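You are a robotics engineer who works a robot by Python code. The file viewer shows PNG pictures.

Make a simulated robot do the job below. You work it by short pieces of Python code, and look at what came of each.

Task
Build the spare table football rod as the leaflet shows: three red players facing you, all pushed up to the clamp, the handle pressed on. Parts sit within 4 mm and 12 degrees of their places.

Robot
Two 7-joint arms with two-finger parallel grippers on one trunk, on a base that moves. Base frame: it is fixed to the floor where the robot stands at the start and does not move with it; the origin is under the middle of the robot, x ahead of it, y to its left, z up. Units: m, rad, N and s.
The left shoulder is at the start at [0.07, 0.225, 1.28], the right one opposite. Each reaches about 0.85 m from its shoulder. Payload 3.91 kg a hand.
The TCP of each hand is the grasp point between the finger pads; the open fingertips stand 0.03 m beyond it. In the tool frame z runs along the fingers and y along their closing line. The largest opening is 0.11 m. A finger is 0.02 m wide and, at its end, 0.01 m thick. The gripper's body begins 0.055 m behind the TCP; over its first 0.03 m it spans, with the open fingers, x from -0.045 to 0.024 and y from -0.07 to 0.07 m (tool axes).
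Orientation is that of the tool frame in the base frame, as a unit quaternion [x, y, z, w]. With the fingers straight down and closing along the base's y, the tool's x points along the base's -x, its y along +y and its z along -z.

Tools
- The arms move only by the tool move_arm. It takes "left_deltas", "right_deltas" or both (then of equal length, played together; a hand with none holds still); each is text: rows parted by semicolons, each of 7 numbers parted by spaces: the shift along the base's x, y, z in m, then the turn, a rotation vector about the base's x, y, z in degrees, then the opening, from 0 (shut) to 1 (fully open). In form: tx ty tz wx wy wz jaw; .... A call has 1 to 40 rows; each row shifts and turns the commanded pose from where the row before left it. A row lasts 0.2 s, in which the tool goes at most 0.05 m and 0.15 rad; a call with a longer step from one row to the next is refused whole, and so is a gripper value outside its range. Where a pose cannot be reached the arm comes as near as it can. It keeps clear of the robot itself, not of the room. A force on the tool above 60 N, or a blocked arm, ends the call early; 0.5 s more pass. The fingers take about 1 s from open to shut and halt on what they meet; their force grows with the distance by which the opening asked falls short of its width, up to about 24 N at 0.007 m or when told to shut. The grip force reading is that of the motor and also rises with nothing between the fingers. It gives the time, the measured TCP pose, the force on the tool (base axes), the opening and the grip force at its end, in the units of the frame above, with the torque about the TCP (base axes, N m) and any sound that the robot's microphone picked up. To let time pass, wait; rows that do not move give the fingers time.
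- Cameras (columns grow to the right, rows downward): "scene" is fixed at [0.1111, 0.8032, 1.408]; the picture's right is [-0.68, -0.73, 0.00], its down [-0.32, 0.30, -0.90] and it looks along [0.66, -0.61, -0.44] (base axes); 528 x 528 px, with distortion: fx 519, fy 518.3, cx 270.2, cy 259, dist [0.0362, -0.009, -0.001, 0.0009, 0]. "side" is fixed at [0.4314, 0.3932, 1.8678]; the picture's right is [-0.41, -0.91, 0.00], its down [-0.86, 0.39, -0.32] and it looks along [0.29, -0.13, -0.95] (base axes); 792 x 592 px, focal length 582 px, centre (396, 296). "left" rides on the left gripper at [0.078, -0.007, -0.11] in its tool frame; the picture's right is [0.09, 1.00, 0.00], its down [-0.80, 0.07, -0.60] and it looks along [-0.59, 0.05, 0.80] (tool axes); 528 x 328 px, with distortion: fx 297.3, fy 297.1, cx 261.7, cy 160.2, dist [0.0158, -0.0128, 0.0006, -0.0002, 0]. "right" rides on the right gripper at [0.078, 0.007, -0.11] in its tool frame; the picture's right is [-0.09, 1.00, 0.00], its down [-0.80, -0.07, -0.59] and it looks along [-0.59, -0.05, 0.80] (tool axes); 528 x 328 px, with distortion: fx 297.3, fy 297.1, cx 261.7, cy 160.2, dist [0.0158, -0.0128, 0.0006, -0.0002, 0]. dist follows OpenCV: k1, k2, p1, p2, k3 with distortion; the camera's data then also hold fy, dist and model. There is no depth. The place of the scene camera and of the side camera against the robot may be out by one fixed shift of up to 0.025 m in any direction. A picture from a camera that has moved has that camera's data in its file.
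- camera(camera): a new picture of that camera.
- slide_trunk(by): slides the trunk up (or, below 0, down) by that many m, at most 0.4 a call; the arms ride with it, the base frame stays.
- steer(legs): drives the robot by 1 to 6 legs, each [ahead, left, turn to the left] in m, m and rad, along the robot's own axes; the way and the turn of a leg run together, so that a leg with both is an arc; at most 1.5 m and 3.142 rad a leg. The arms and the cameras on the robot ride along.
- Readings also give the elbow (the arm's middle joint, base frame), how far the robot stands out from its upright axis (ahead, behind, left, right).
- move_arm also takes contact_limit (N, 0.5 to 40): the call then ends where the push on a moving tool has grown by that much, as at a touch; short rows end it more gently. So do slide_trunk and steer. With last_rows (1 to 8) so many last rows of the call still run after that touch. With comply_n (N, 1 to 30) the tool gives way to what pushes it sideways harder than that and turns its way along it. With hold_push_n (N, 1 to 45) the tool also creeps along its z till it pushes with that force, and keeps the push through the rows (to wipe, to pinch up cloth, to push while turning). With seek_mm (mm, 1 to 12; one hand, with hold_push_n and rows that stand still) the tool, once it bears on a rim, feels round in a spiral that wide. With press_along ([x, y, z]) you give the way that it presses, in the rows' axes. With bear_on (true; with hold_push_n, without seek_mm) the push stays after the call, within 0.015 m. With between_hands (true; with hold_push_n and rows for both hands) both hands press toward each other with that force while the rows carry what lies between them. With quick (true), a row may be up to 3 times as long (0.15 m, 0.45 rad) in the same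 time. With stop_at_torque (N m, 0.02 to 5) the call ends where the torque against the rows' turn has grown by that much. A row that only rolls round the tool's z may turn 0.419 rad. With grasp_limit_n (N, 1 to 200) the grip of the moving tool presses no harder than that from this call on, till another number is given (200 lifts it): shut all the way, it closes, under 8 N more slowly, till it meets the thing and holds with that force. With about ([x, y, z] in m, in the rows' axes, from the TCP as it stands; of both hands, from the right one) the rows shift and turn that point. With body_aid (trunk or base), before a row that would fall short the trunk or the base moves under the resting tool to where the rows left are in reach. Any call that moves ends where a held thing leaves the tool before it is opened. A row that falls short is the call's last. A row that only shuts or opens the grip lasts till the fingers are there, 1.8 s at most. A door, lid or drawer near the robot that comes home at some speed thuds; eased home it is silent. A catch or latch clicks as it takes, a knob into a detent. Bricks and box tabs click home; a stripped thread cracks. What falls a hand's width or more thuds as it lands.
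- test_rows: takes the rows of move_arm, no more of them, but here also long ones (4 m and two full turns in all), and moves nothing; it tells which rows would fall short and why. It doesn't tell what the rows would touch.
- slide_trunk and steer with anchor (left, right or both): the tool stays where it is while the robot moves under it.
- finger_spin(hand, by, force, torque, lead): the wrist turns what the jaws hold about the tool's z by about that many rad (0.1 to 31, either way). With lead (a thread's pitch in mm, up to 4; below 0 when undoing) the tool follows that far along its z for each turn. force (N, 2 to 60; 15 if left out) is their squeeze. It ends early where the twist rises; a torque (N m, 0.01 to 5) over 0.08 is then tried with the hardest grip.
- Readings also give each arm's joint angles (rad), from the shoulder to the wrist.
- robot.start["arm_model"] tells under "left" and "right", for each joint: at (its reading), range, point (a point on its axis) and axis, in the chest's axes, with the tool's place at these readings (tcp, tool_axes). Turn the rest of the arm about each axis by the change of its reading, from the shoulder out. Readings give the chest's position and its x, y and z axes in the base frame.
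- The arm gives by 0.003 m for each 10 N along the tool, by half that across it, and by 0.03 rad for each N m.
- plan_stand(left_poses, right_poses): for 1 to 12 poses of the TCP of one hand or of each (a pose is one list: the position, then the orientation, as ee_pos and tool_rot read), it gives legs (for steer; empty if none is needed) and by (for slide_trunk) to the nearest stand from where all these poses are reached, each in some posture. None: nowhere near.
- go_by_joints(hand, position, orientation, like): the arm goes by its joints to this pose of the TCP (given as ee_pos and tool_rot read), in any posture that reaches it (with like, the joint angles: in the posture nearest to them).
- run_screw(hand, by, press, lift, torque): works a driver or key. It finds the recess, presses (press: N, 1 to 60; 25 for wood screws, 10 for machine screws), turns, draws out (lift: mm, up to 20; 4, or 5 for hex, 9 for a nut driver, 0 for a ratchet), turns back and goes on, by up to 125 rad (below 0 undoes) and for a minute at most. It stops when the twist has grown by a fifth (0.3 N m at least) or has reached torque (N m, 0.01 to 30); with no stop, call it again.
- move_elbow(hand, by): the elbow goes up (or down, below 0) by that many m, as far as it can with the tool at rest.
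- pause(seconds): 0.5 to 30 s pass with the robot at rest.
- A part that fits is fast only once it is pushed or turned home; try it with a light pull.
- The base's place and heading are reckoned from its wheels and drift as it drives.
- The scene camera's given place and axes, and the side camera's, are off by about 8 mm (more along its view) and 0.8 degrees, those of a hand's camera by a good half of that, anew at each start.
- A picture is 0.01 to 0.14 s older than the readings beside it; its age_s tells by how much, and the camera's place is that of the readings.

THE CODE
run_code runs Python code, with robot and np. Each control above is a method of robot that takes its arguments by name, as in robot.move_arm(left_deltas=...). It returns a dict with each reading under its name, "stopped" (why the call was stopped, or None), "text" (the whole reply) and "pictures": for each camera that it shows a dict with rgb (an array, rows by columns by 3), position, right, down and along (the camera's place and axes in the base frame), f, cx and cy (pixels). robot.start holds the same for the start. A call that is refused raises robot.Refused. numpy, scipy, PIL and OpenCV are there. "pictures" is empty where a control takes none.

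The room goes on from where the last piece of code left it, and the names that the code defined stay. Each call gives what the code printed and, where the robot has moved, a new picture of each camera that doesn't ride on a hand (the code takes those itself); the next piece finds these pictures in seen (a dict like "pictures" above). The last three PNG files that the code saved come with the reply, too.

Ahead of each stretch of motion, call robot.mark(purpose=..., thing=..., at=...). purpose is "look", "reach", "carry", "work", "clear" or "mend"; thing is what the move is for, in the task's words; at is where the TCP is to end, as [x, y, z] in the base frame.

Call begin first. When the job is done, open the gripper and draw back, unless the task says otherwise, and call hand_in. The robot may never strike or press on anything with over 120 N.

Request:
begin()

```text
The code runs in /workdir/runs/start0.
clock: 0.0
left_ee_pos: [0.3145, 0.3985, 1.2738]
left_tool_rot: [0.0, 1.0, -0.001, -0.001]
left_wrist_force: [-0.3, 0.6, 0.6]
left_torque: [0.0, -0.02, 0.0]
left_finger_gap: 0.1099
left_grip_force: 0.0
left_joint angles: [0.337, 2.48, -0.007, 2.058, -1.464, 0.942, 1.944]
left_elbow: [0.0101, 0.4096, 1.51]
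right_ee_pos: [0.4412, 0.0436, 1.2785]
right_tool_rot: [-0.001, 1.0, -0.001, 0.0]
right_wrist_force: [-0.6, -0.2, 0.4]
right_torque: [-0.01, 0.01, -0.03]
right_finger_gap: 0.11
right_grip_force: 0.1
right_joint angles: [2.491, -0.024, -1.934, 1.358, -1.461, 0.972, 2.831]
right_elbow: [0.2584, -0.1981, 1.5144]
trunk travel left (down, up): [-0.775, 0.165]
robot x, y, heading: [-0.0007, 0.001, -0.0]
stands out: [0.491, 0.265, 0.488, 0.283]
chest position: [0.0044, 0.0018, 1.2798]
chest axes: [[1.0, 0.0, -0.0029], [0.0, 1.0, -0.0019], [0.0029, 0.0019, 1.0]]
at 0 s; pictures: scene, side
```

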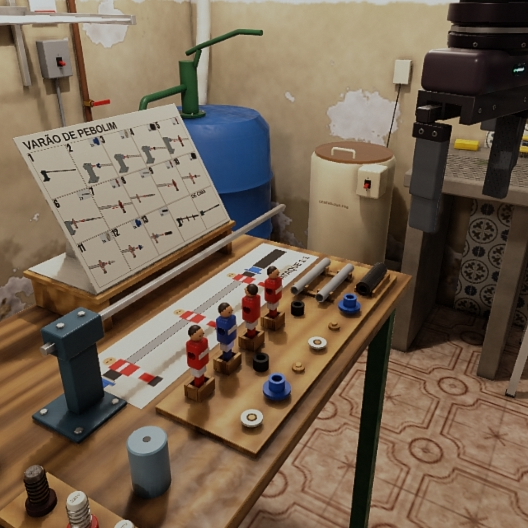

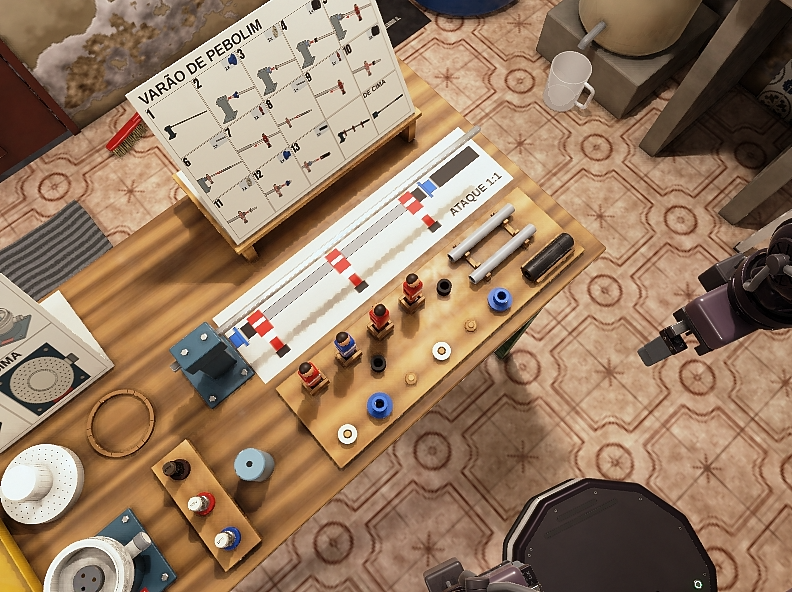

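```python
from PIL import Image
import cv2, json
print(robot.start.keys())
P=robot.start['pictures']
for k,v in P.items():
    print(k,{a:b for a,b in v.items() if a!='rgb'})
def crop(img,box,s,name):
    im=Image.fromarray(img).crop(box)
    im=im.resize((int(im.width*s),int(im.height*s)),Image.LANCZOS); im.save(name)
crop(P['side']['rgb'],(110,0,430,270),4,'a.png')
crop(P['scene']['rgb'],(0,90,260,310),5,'b.png')
crop(P['side']['rgb'],(160,110,620,480),3,'c.png')
print(robot.start['arm_model'])
```

```text
dict_keys(['stopped', 'text', 'clock', 'left_ee_pos', 'left_tool_rot', 'left_wrist_force', 'left_torque', 'left_finger_gap', 'left_grip_force', 'left_joint angles', 'left_elbow', 'right_ee_pos', 'right_tool_rot', 'right_wrist_force', 'right_torque', 'right_finger_gap', 'right_grip_force', 'right_joint angles', 'right_elbow', 'trunk travel left (down, up)', 'robot x, y, heading', 'stands out', 'chest position', 'chest axes', 'pictures', 'arm_model'])
scene {'position': array([0.1111, 0.8032, 1.408 ]), 'right': array([-0.6816, -0.7318,  0.    ]), 'down': array([-0.3241,  0.3019, -0.8966]), 'along': array([ 0.6561, -0.6111, -0.4429]), 'f': 519.0, 'cx': 270.2, 'cy': 259.0, 'fy': 518.3, 'dist': array([ 0.0362, -0.009 , -0.001 ,  0.0009,  0.    ]), 'model': 'radial', 'age_s': 0.046}
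right {'position': array([0.3632, 0.0492, 1.3882]), 'right': array([ 0.0881,  0.9961, -0.0023]), 'down': array([ 0.802 , -0.0696,  0.5932]), 'along': array([ 0.5907, -0.0541, -0.8051]), 'f': 297.3, 'cx': 261.7, 'cy': 160.2, 'fy': 297.1, 'dist': array([ 0.0158, -0.0128,  0.0006, -0.0002,  0.    ]), 'model': 'radial', 'age_s': 0.051}
left {'position': array([0.2359, 0.3923, 1.3824]), 'right': array([-0.087 ,  0.9962, -0.0011]), 'down': array([0.8012, 0.0706, 0.5943]), 'along': array([ 0.5922,  0.0509, -0.8042]), 'f': 297.3, 'cx': 261.7, 'cy': 160.2, 'fy': 297.1, 'dist': array([ 0.0158, -0.0128,  0.0006, -0.0002,  0.    ]), 'model': 'radial', 'age_s': 0.035}
side {'position': array([0.4314, 0.3932, 1.8678]), 'right': array([-0.411 , -0.9116,  0.    ]), 'down': array([-0.8631,  0.3891, -0.3221]), 'along': array([ 0.2936, -0.1324, -0.9467]), 'f': 582.5, 'cx': 396.0, 'cy': 296.0, 'age_s': 0.038}
{'left': {'at': [0.33598, 2.47959, -0.00733, 2.05827, -1.46381, 0.94335, 1.94482], 'range': [[-1.15192, 2.96706], [-0.40143, 2.56563], [-2.56563, 2.56563], [0.03491, 2.51327], [-1.46608, 1.46608], [-2.00713, 2.00713], [-3.00197, 3.00197]], 'point': [[0.0663, 0.1526, 0.0007], [0.0663, 0.2226, 0.0008], [0.0427, 0.2778, 0.0679], [0.0066, 0.4067, 0.2309], [0.2836, 0.337, 0.2303], [0.306, 0.3937, 0.1865], [0.3063, 0.3938, 0.1315]], 'axis': [[0.0, -1.0, -0.0019], [0.9431, -0.0006, 0.3324], [0.2622, -0.6133, -0.7451], [0.1973, 0.7898, -0.5807], [-0.2109, -0.5443, -0.812], [-0.9308, 0.3655, -0.0033], [-0.0046, -0.0027, 1.0]], 'slides': [False, False, False, False, False, False, False], 'tcp': [0.3069, 0.3942, -0.0035], 'tool_axes': [[-1.0, 0.0001, -0.0046], [0.0001, 1.0, 0.0027], [0.0046, 0.0027, -1.0]]}, 'right': {'at': [2.49093, -0.02531, -1.93382, 1.35787, -1.46049, 0.97162, 2.8311], 'range':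 [[-1.15192, 2.96706], [-0.40143, 2.56563], [-2.56563, 2.56563], [0.03491, 2.51327], [-1.46608, 1.46608], [-2.00713, 2.00713], [-3.00197, 3.00197]], 'point': [[0.0663, -0.1574, 0.0001], [0.0663, -0.2274, 0.0], [0.1206, -0.2252, 0.0717], [0.2527, -0.2015, 0.2345], [0.3746, 0.0568, 0.2346], [0.4338, 0.038, 0.1926], [0.4341, 0.0382, 0.1376]], 'axis': [[0.0, -1.0, -0.0019], [0.7974, 0.0011, -0.6035], [0.6033, 0.0238, 0.7972], [-0.7508, 0.354, 0.5577], [0.5328, -0.1744, 0.8281], [0.3054, 0.9522, 0.0041], [0.005, 0.0026, -1.0]], 'slides': [False, False, False, False, False, False, False], 'tcp': [0.4348, 0.0385, 0.0026], 'tool_axes': [[-1.0, -0.0001, -0.005], [-0.0001, 1.0, 0.0026], [0.005, 0.0026, -1.0]]}}
at 0 s; pictures: a.png, b.png, c.png
```

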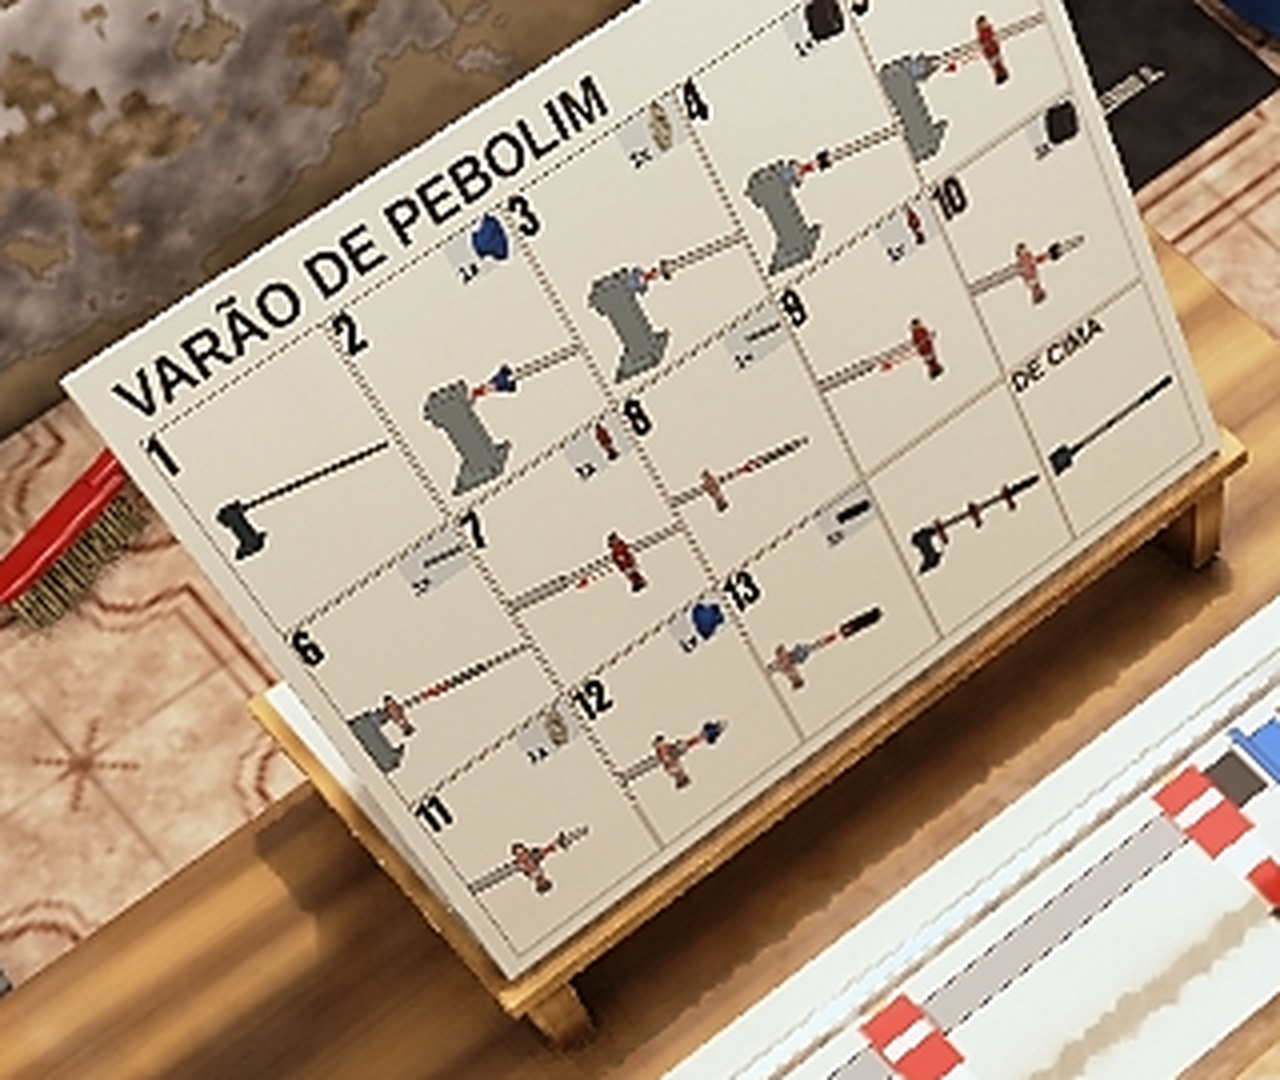

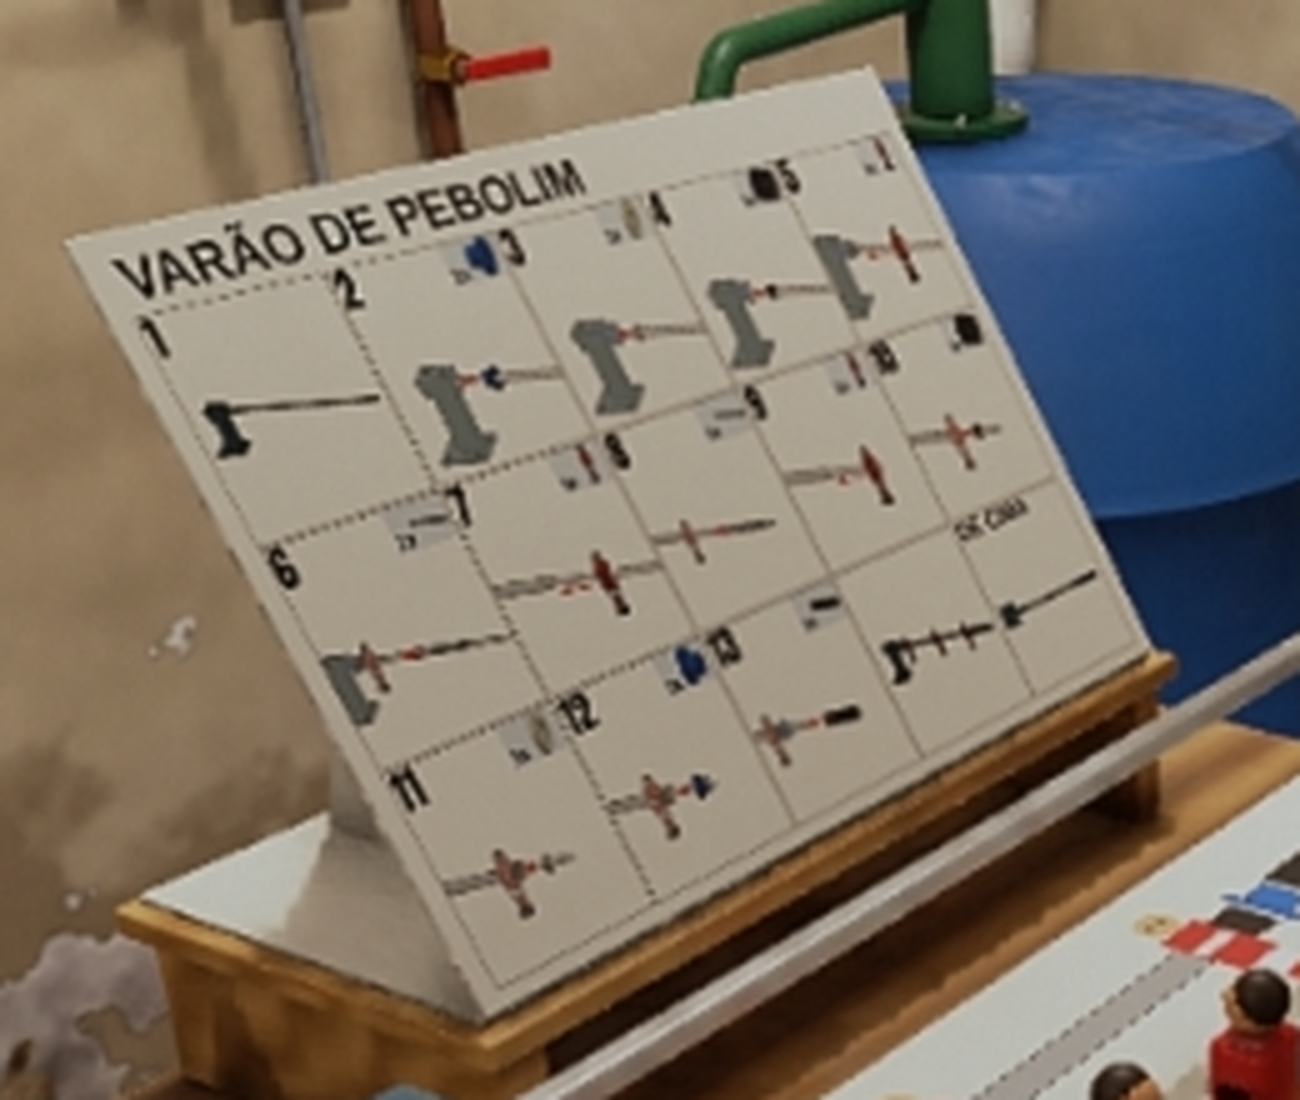

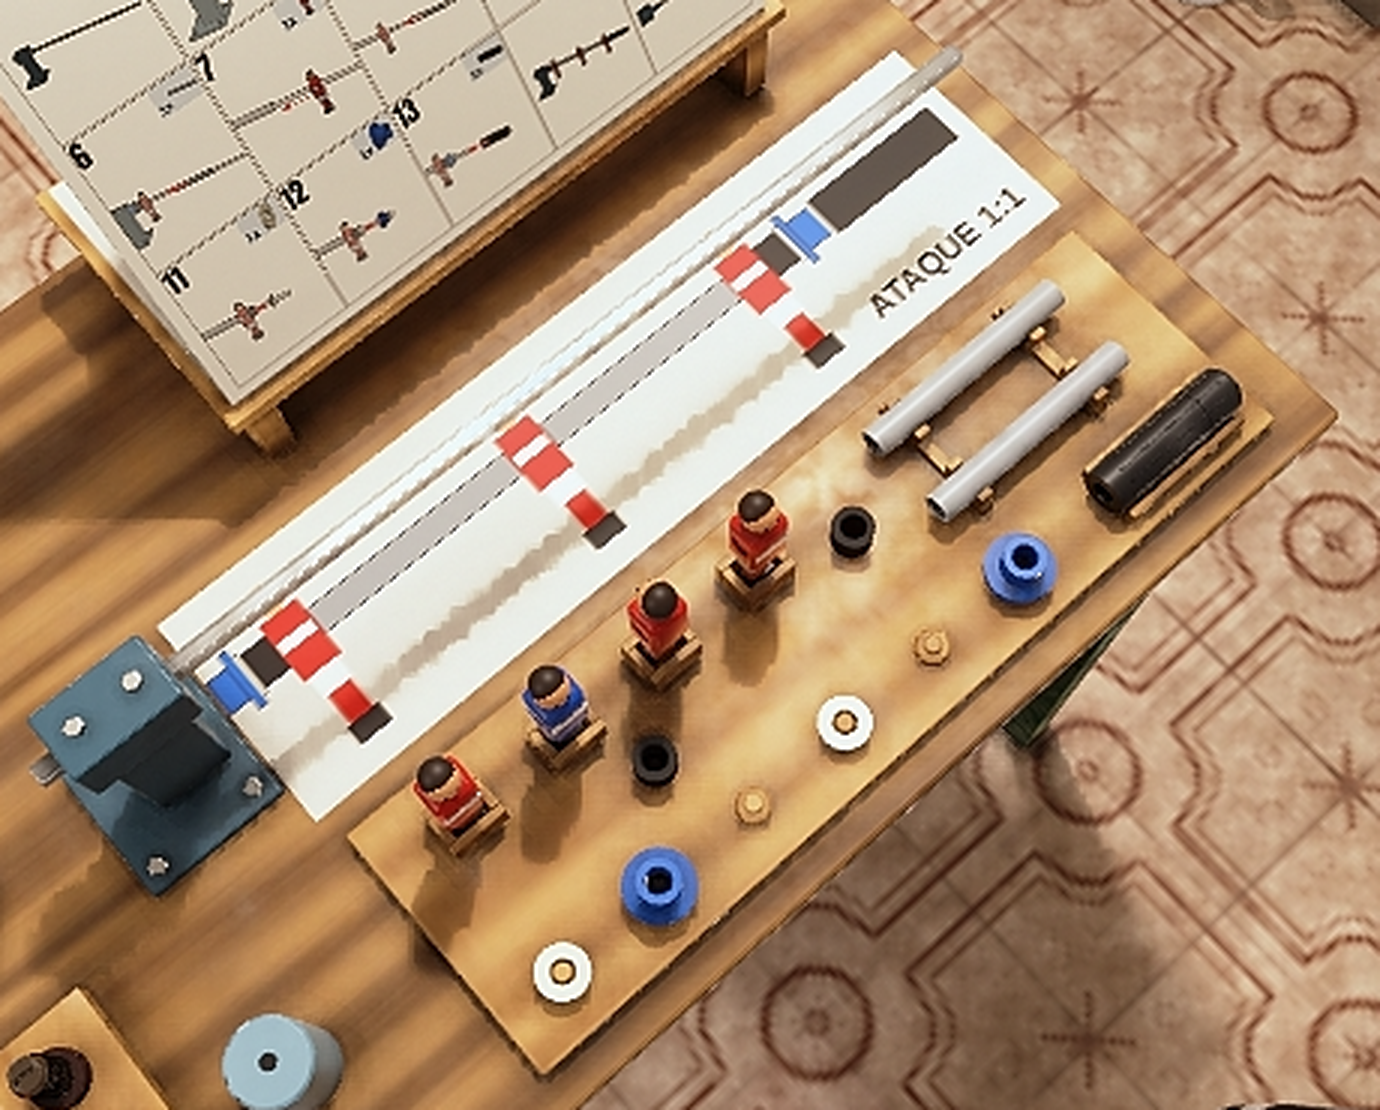

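```python
def save(img,name,s=1):
    im=Image.fromarray(img)
    if s!=1: im=im.resize((int(im.width*s),int(im.height*s)),Image.LANCZOS)
    im.save(name)
save(P['left']['rgb'],'a.png',2.5)
save(P['right']['rgb'],'b.png',2.5)
crop(P['scene']['rgb'],(20,190,420,480),3.5,'c.png')
```

```text
at 0 s; pictures: a.png, b.png, c.png
```

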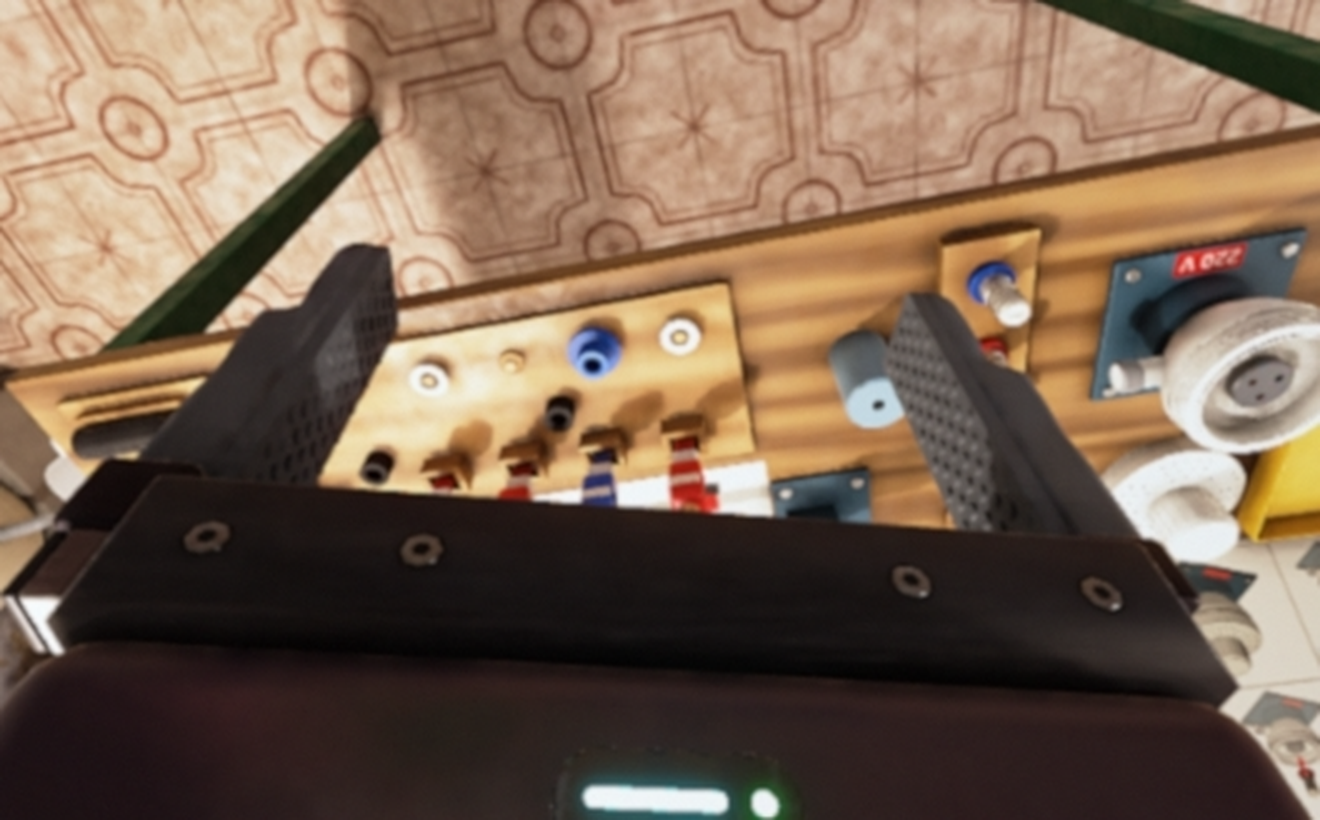

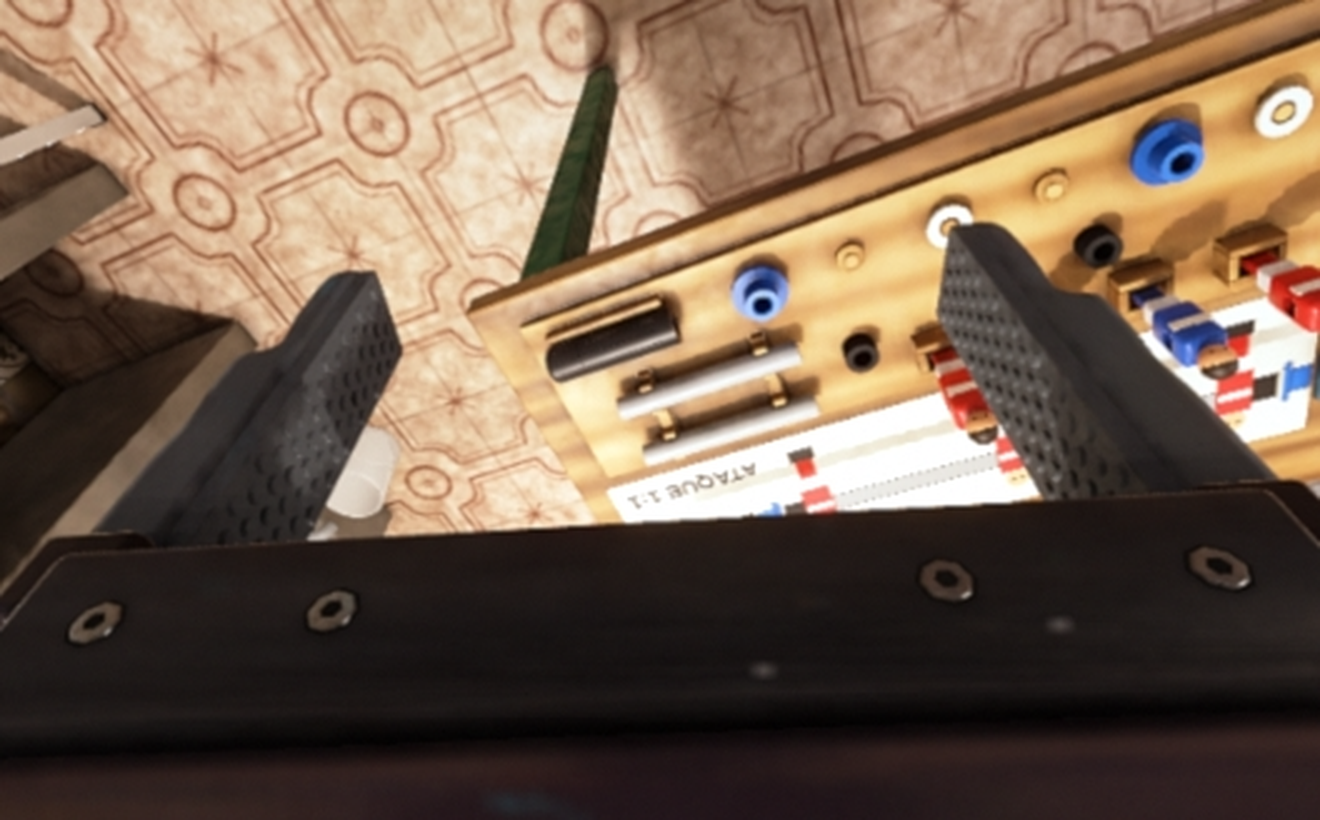

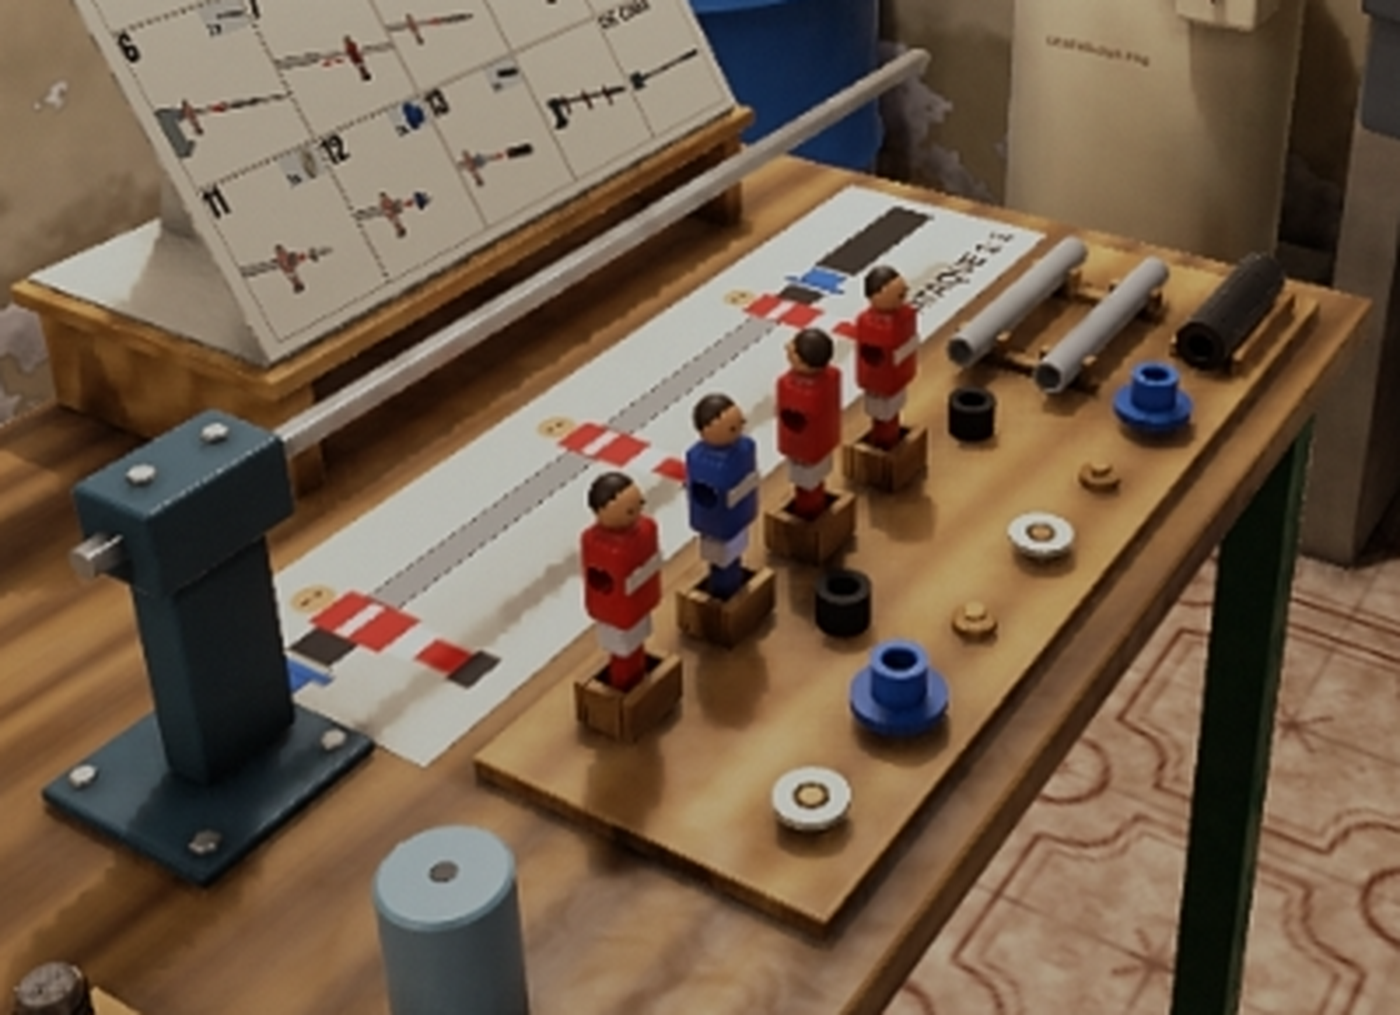

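```python
def K_of(c):
    return np.array([[c['f'],0,c['cx']],[0,c.get('fy',c['f']),c['cy']],[0,0,1.]]), np.array(c.get('dist',np.zeros(5)),float)
def R_of(c):
    R=np.array([c['right'],c['down'],c['along']],float)
    U,_,V=np.linalg.svd(R); return U@V
def ray(c,uv):
    K,d=K_of(c)
    p=cv2.undistortPoints(np.array([[uv]],float),K,d)[0,0]
    v=R_of(c).T@np.array([p[0],p[1],1.]); return np.array(c['position'],float),v/np.linalg.norm(v)
def proj(c,X):
    K,d=K_of(c); X=np.atleast_2d(np.array(X,float))
    Y=(X-np.array(c['position']))@R_of(c).T
    return cv2.projectPoints(Y,np.zeros(3),np.zeros(3),K,d)[0][:,0]
def tri(obs):
    A=np.zeros((3,3));b=np.zeros(3)
    for c,uv in obs:
        o,v=ray(c,uv);M=np.eye(3)-np.outer(v,v);A+=M;b+=M@o
    X=np.linalg.solve(A,b)
    return X,[np.round(proj(c,X)[0]-np.array(uv),1) for c,uv in obs]
def onz(c,uv,z):
    o,v=ray(c,uv); return o+v*(z-o[2])/v[2]
# leaflet rectify
src=np.float32([[110+62/4,380/4],[110+515/4,980/4],[110+1222/4,445/4]])
s1=robot.camera(camera='side'); print(s1.keys())
sc=P['scene']['rgb']
src=np.float32([[65/5,90+240/5],[868/5,90+66/5],[1155/5,90+655/5],[480/5,90+1022/5]])
dst=np.float32([[0,0],[1500,0],[1500,1050],[0,1050]])
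H=cv2.getPerspectiveTransform(src,dst)
save(cv2.warpPerspective(sc,H,(1500,1050),flags=cv2.INTER_CUBIC),'a.png')
sd=P['side']['rgb']
src=np.float32([[110+62/4,380/4],[110+515/4,980/4],[110+1222/4,445/4],[110+345/4,318/4]])
# use 4 pts: TL, BL, BR, and cell corner
print(np.abs(s1['pictures']['side']['rgb'].astype(int)-sd).mean())
crop(sd,(200,300,300,400),12,'b.png')
crop(sd,(380,120,520,240),10,'c.png')
```

```text
dict_keys(['stopped', 'text', 'taken', 'pictures'])
0.7943078021203022
at 0 s; pictures: a.png, b.png, c.png
```

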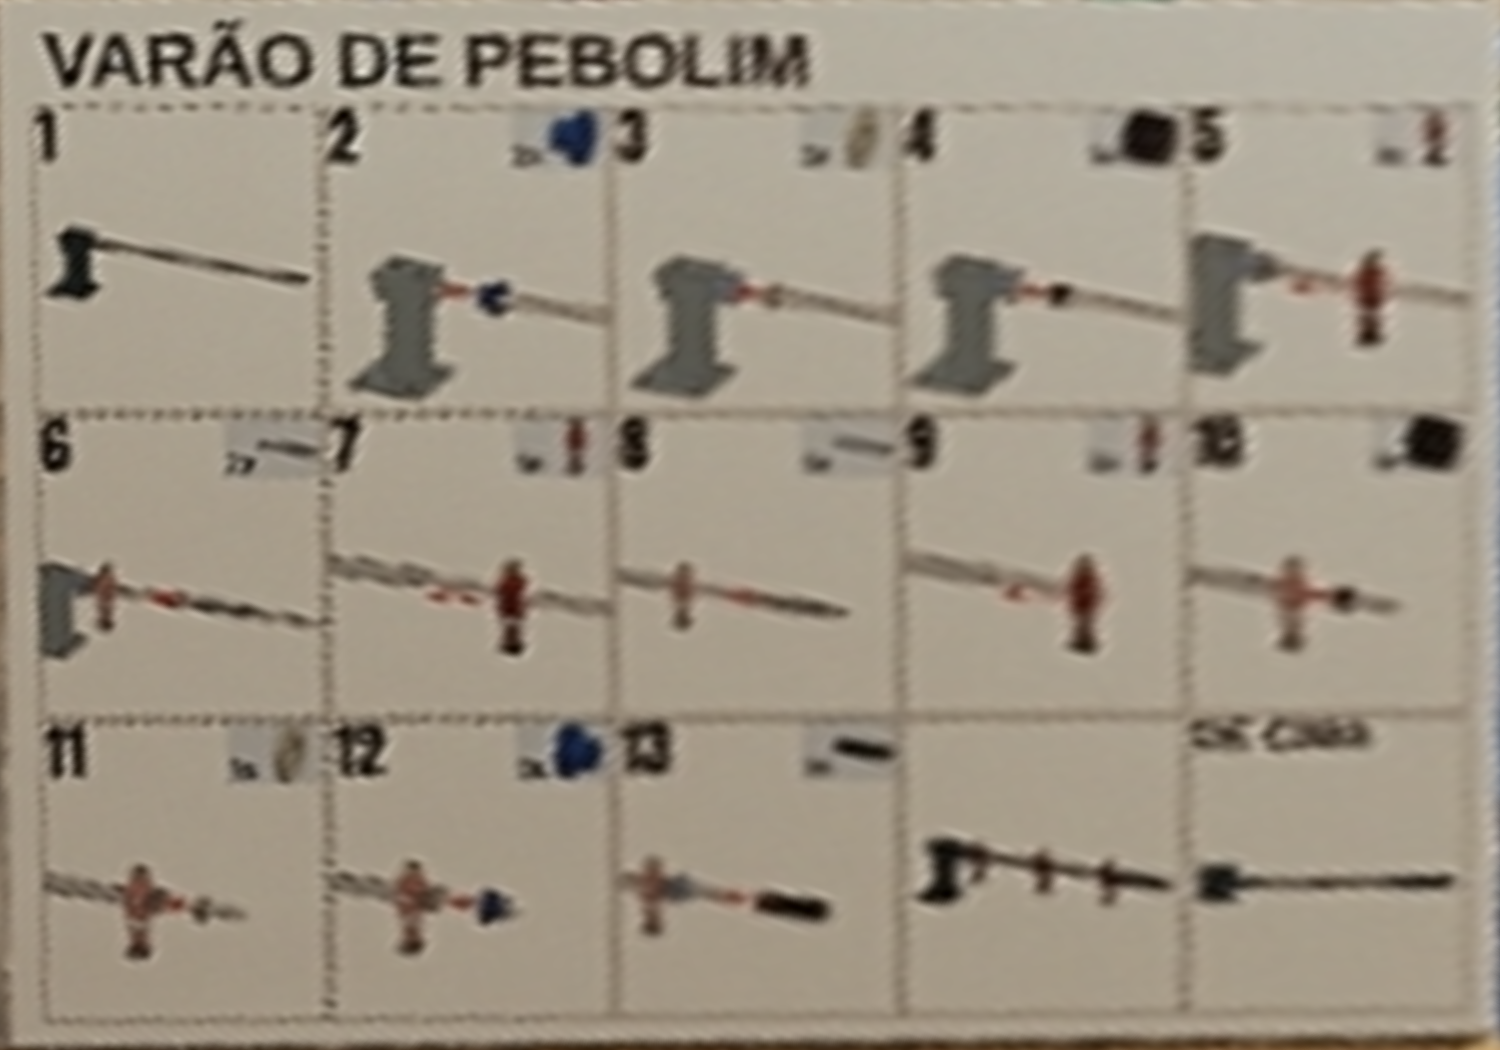

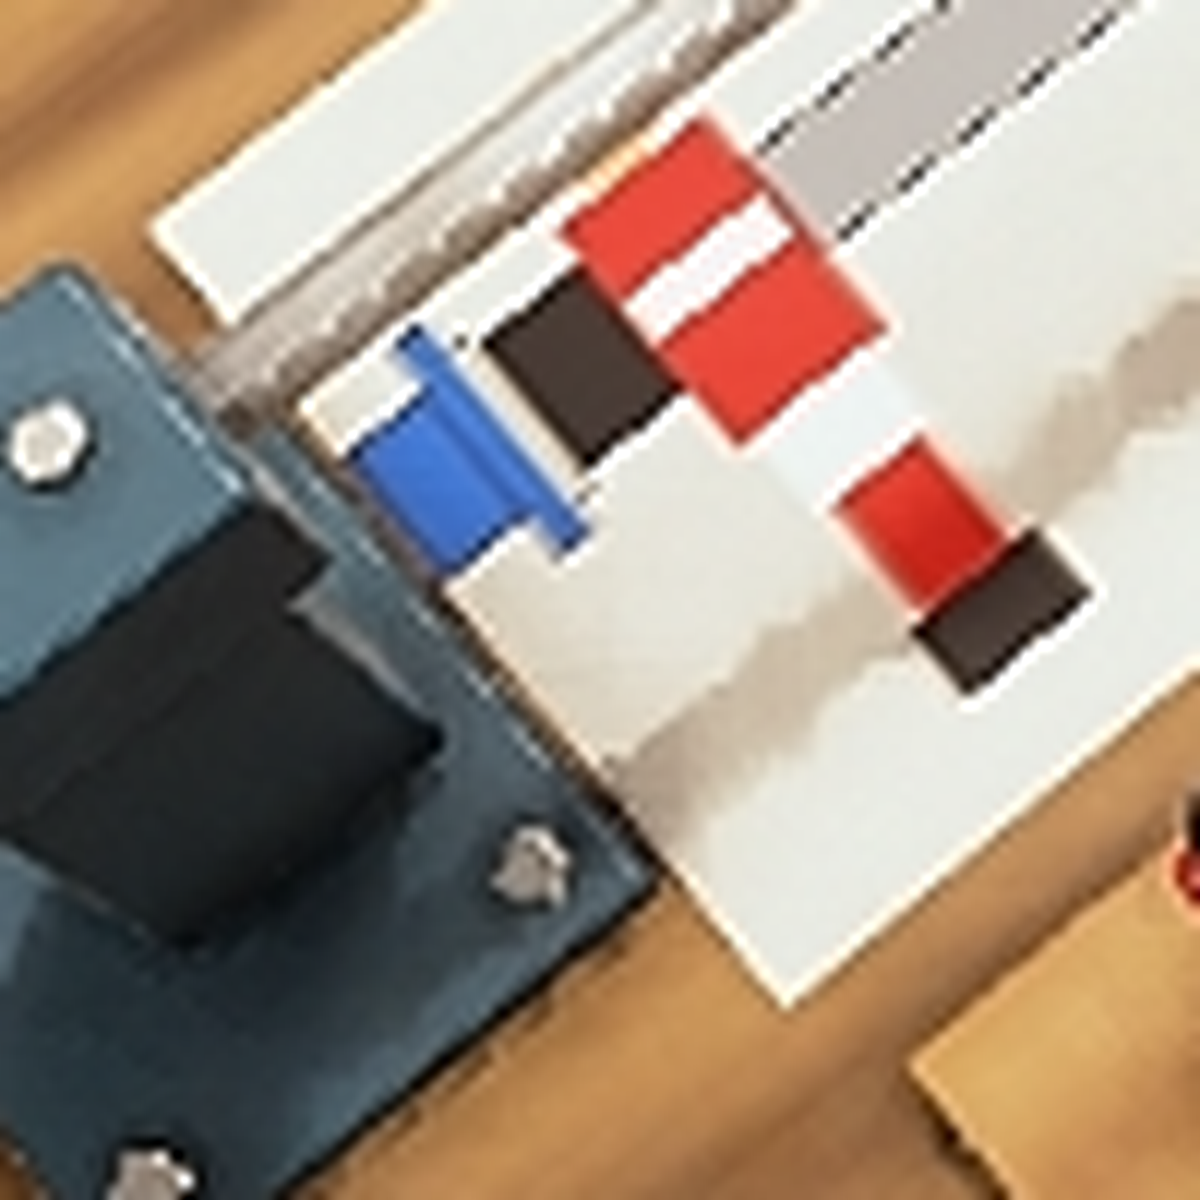

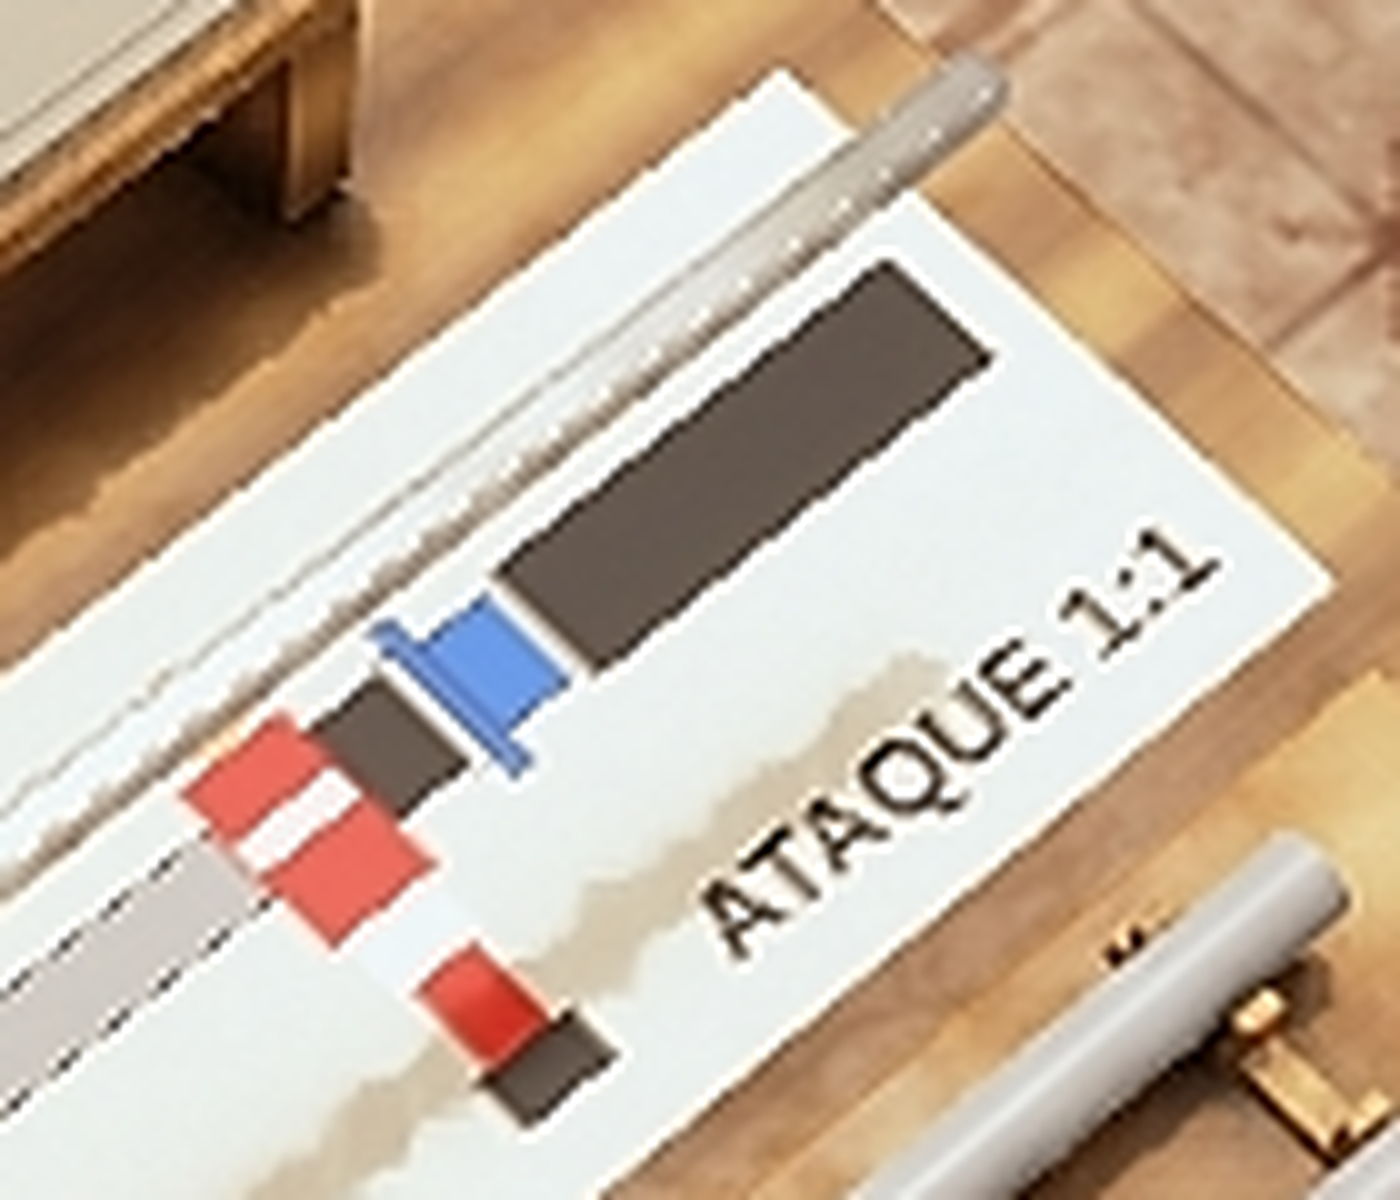

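```python
from PIL import ImageDraw
def avg(cam,n=6):
    ps=[robot.camera(camera=cam)['pictures'][cam] for i in range(n)]
    c=dict(ps[-1]); c['rgb']=np.mean([p['rgb'] for p in ps],0).round().astype(np.uint8); return c
C0={k:avg(k) for k in ['scene','side','left','right']}
def grid(img,box,s,name,step=10,pts=None,gamma=1.0):
    if gamma!=1.0: img=(255*(img/255.)**gamma).astype(np.uint8)
    im=Image.fromarray(img).crop(box); im=im.resize((int(im.width*s),int(im.height*s)),Image.BICUBIC)
    d=ImageDraw.Draw(im)
    if step:
      for x in range((box[0]//step+1)*step,box[2],step):
        X=(x-box[0]+.5)*s; d.line([X,0,X,8],fill='cyan'); d.text((X-8,10),str(x),fill='cyan')
        for y in range((box[1]//step+1)*step,box[3],step):
            Y=(y-box[1]+.5)*s; d.ellipse([X-1,Y-1,X+1,Y+1],fill='cyan')
      for y in range((box[1]//step+1)*step,box[3],step):
        Y=(y-box[1]+.5)*s; d.line([0,Y,8,Y],fill='cyan'); d.text((10,Y-5),str(y),fill='cyan')
    if pts is not None:
        for u,v in pts:
            X=(u-box[0]+.5)*s;Y=(v-box[1]+.5)*s; d.ellipse([X-1.5,Y-1.5,X+1.5,Y+1.5],fill='lime')
    if name: im.save(name)
    return im
grid(C0['scene']['rgb'],(150,300,330,460),8,'a.png',gamma=.7)
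grid(C0['scene']['rgb'],(230,195,420,360),8,'b.png',gamma=.7)
grid(C0['scene']['rgb'],(20,290,170,450),8,'c.png',gamma=.7)
```

```text
at 0 s; pictures: a.png, b.png, c.png
```

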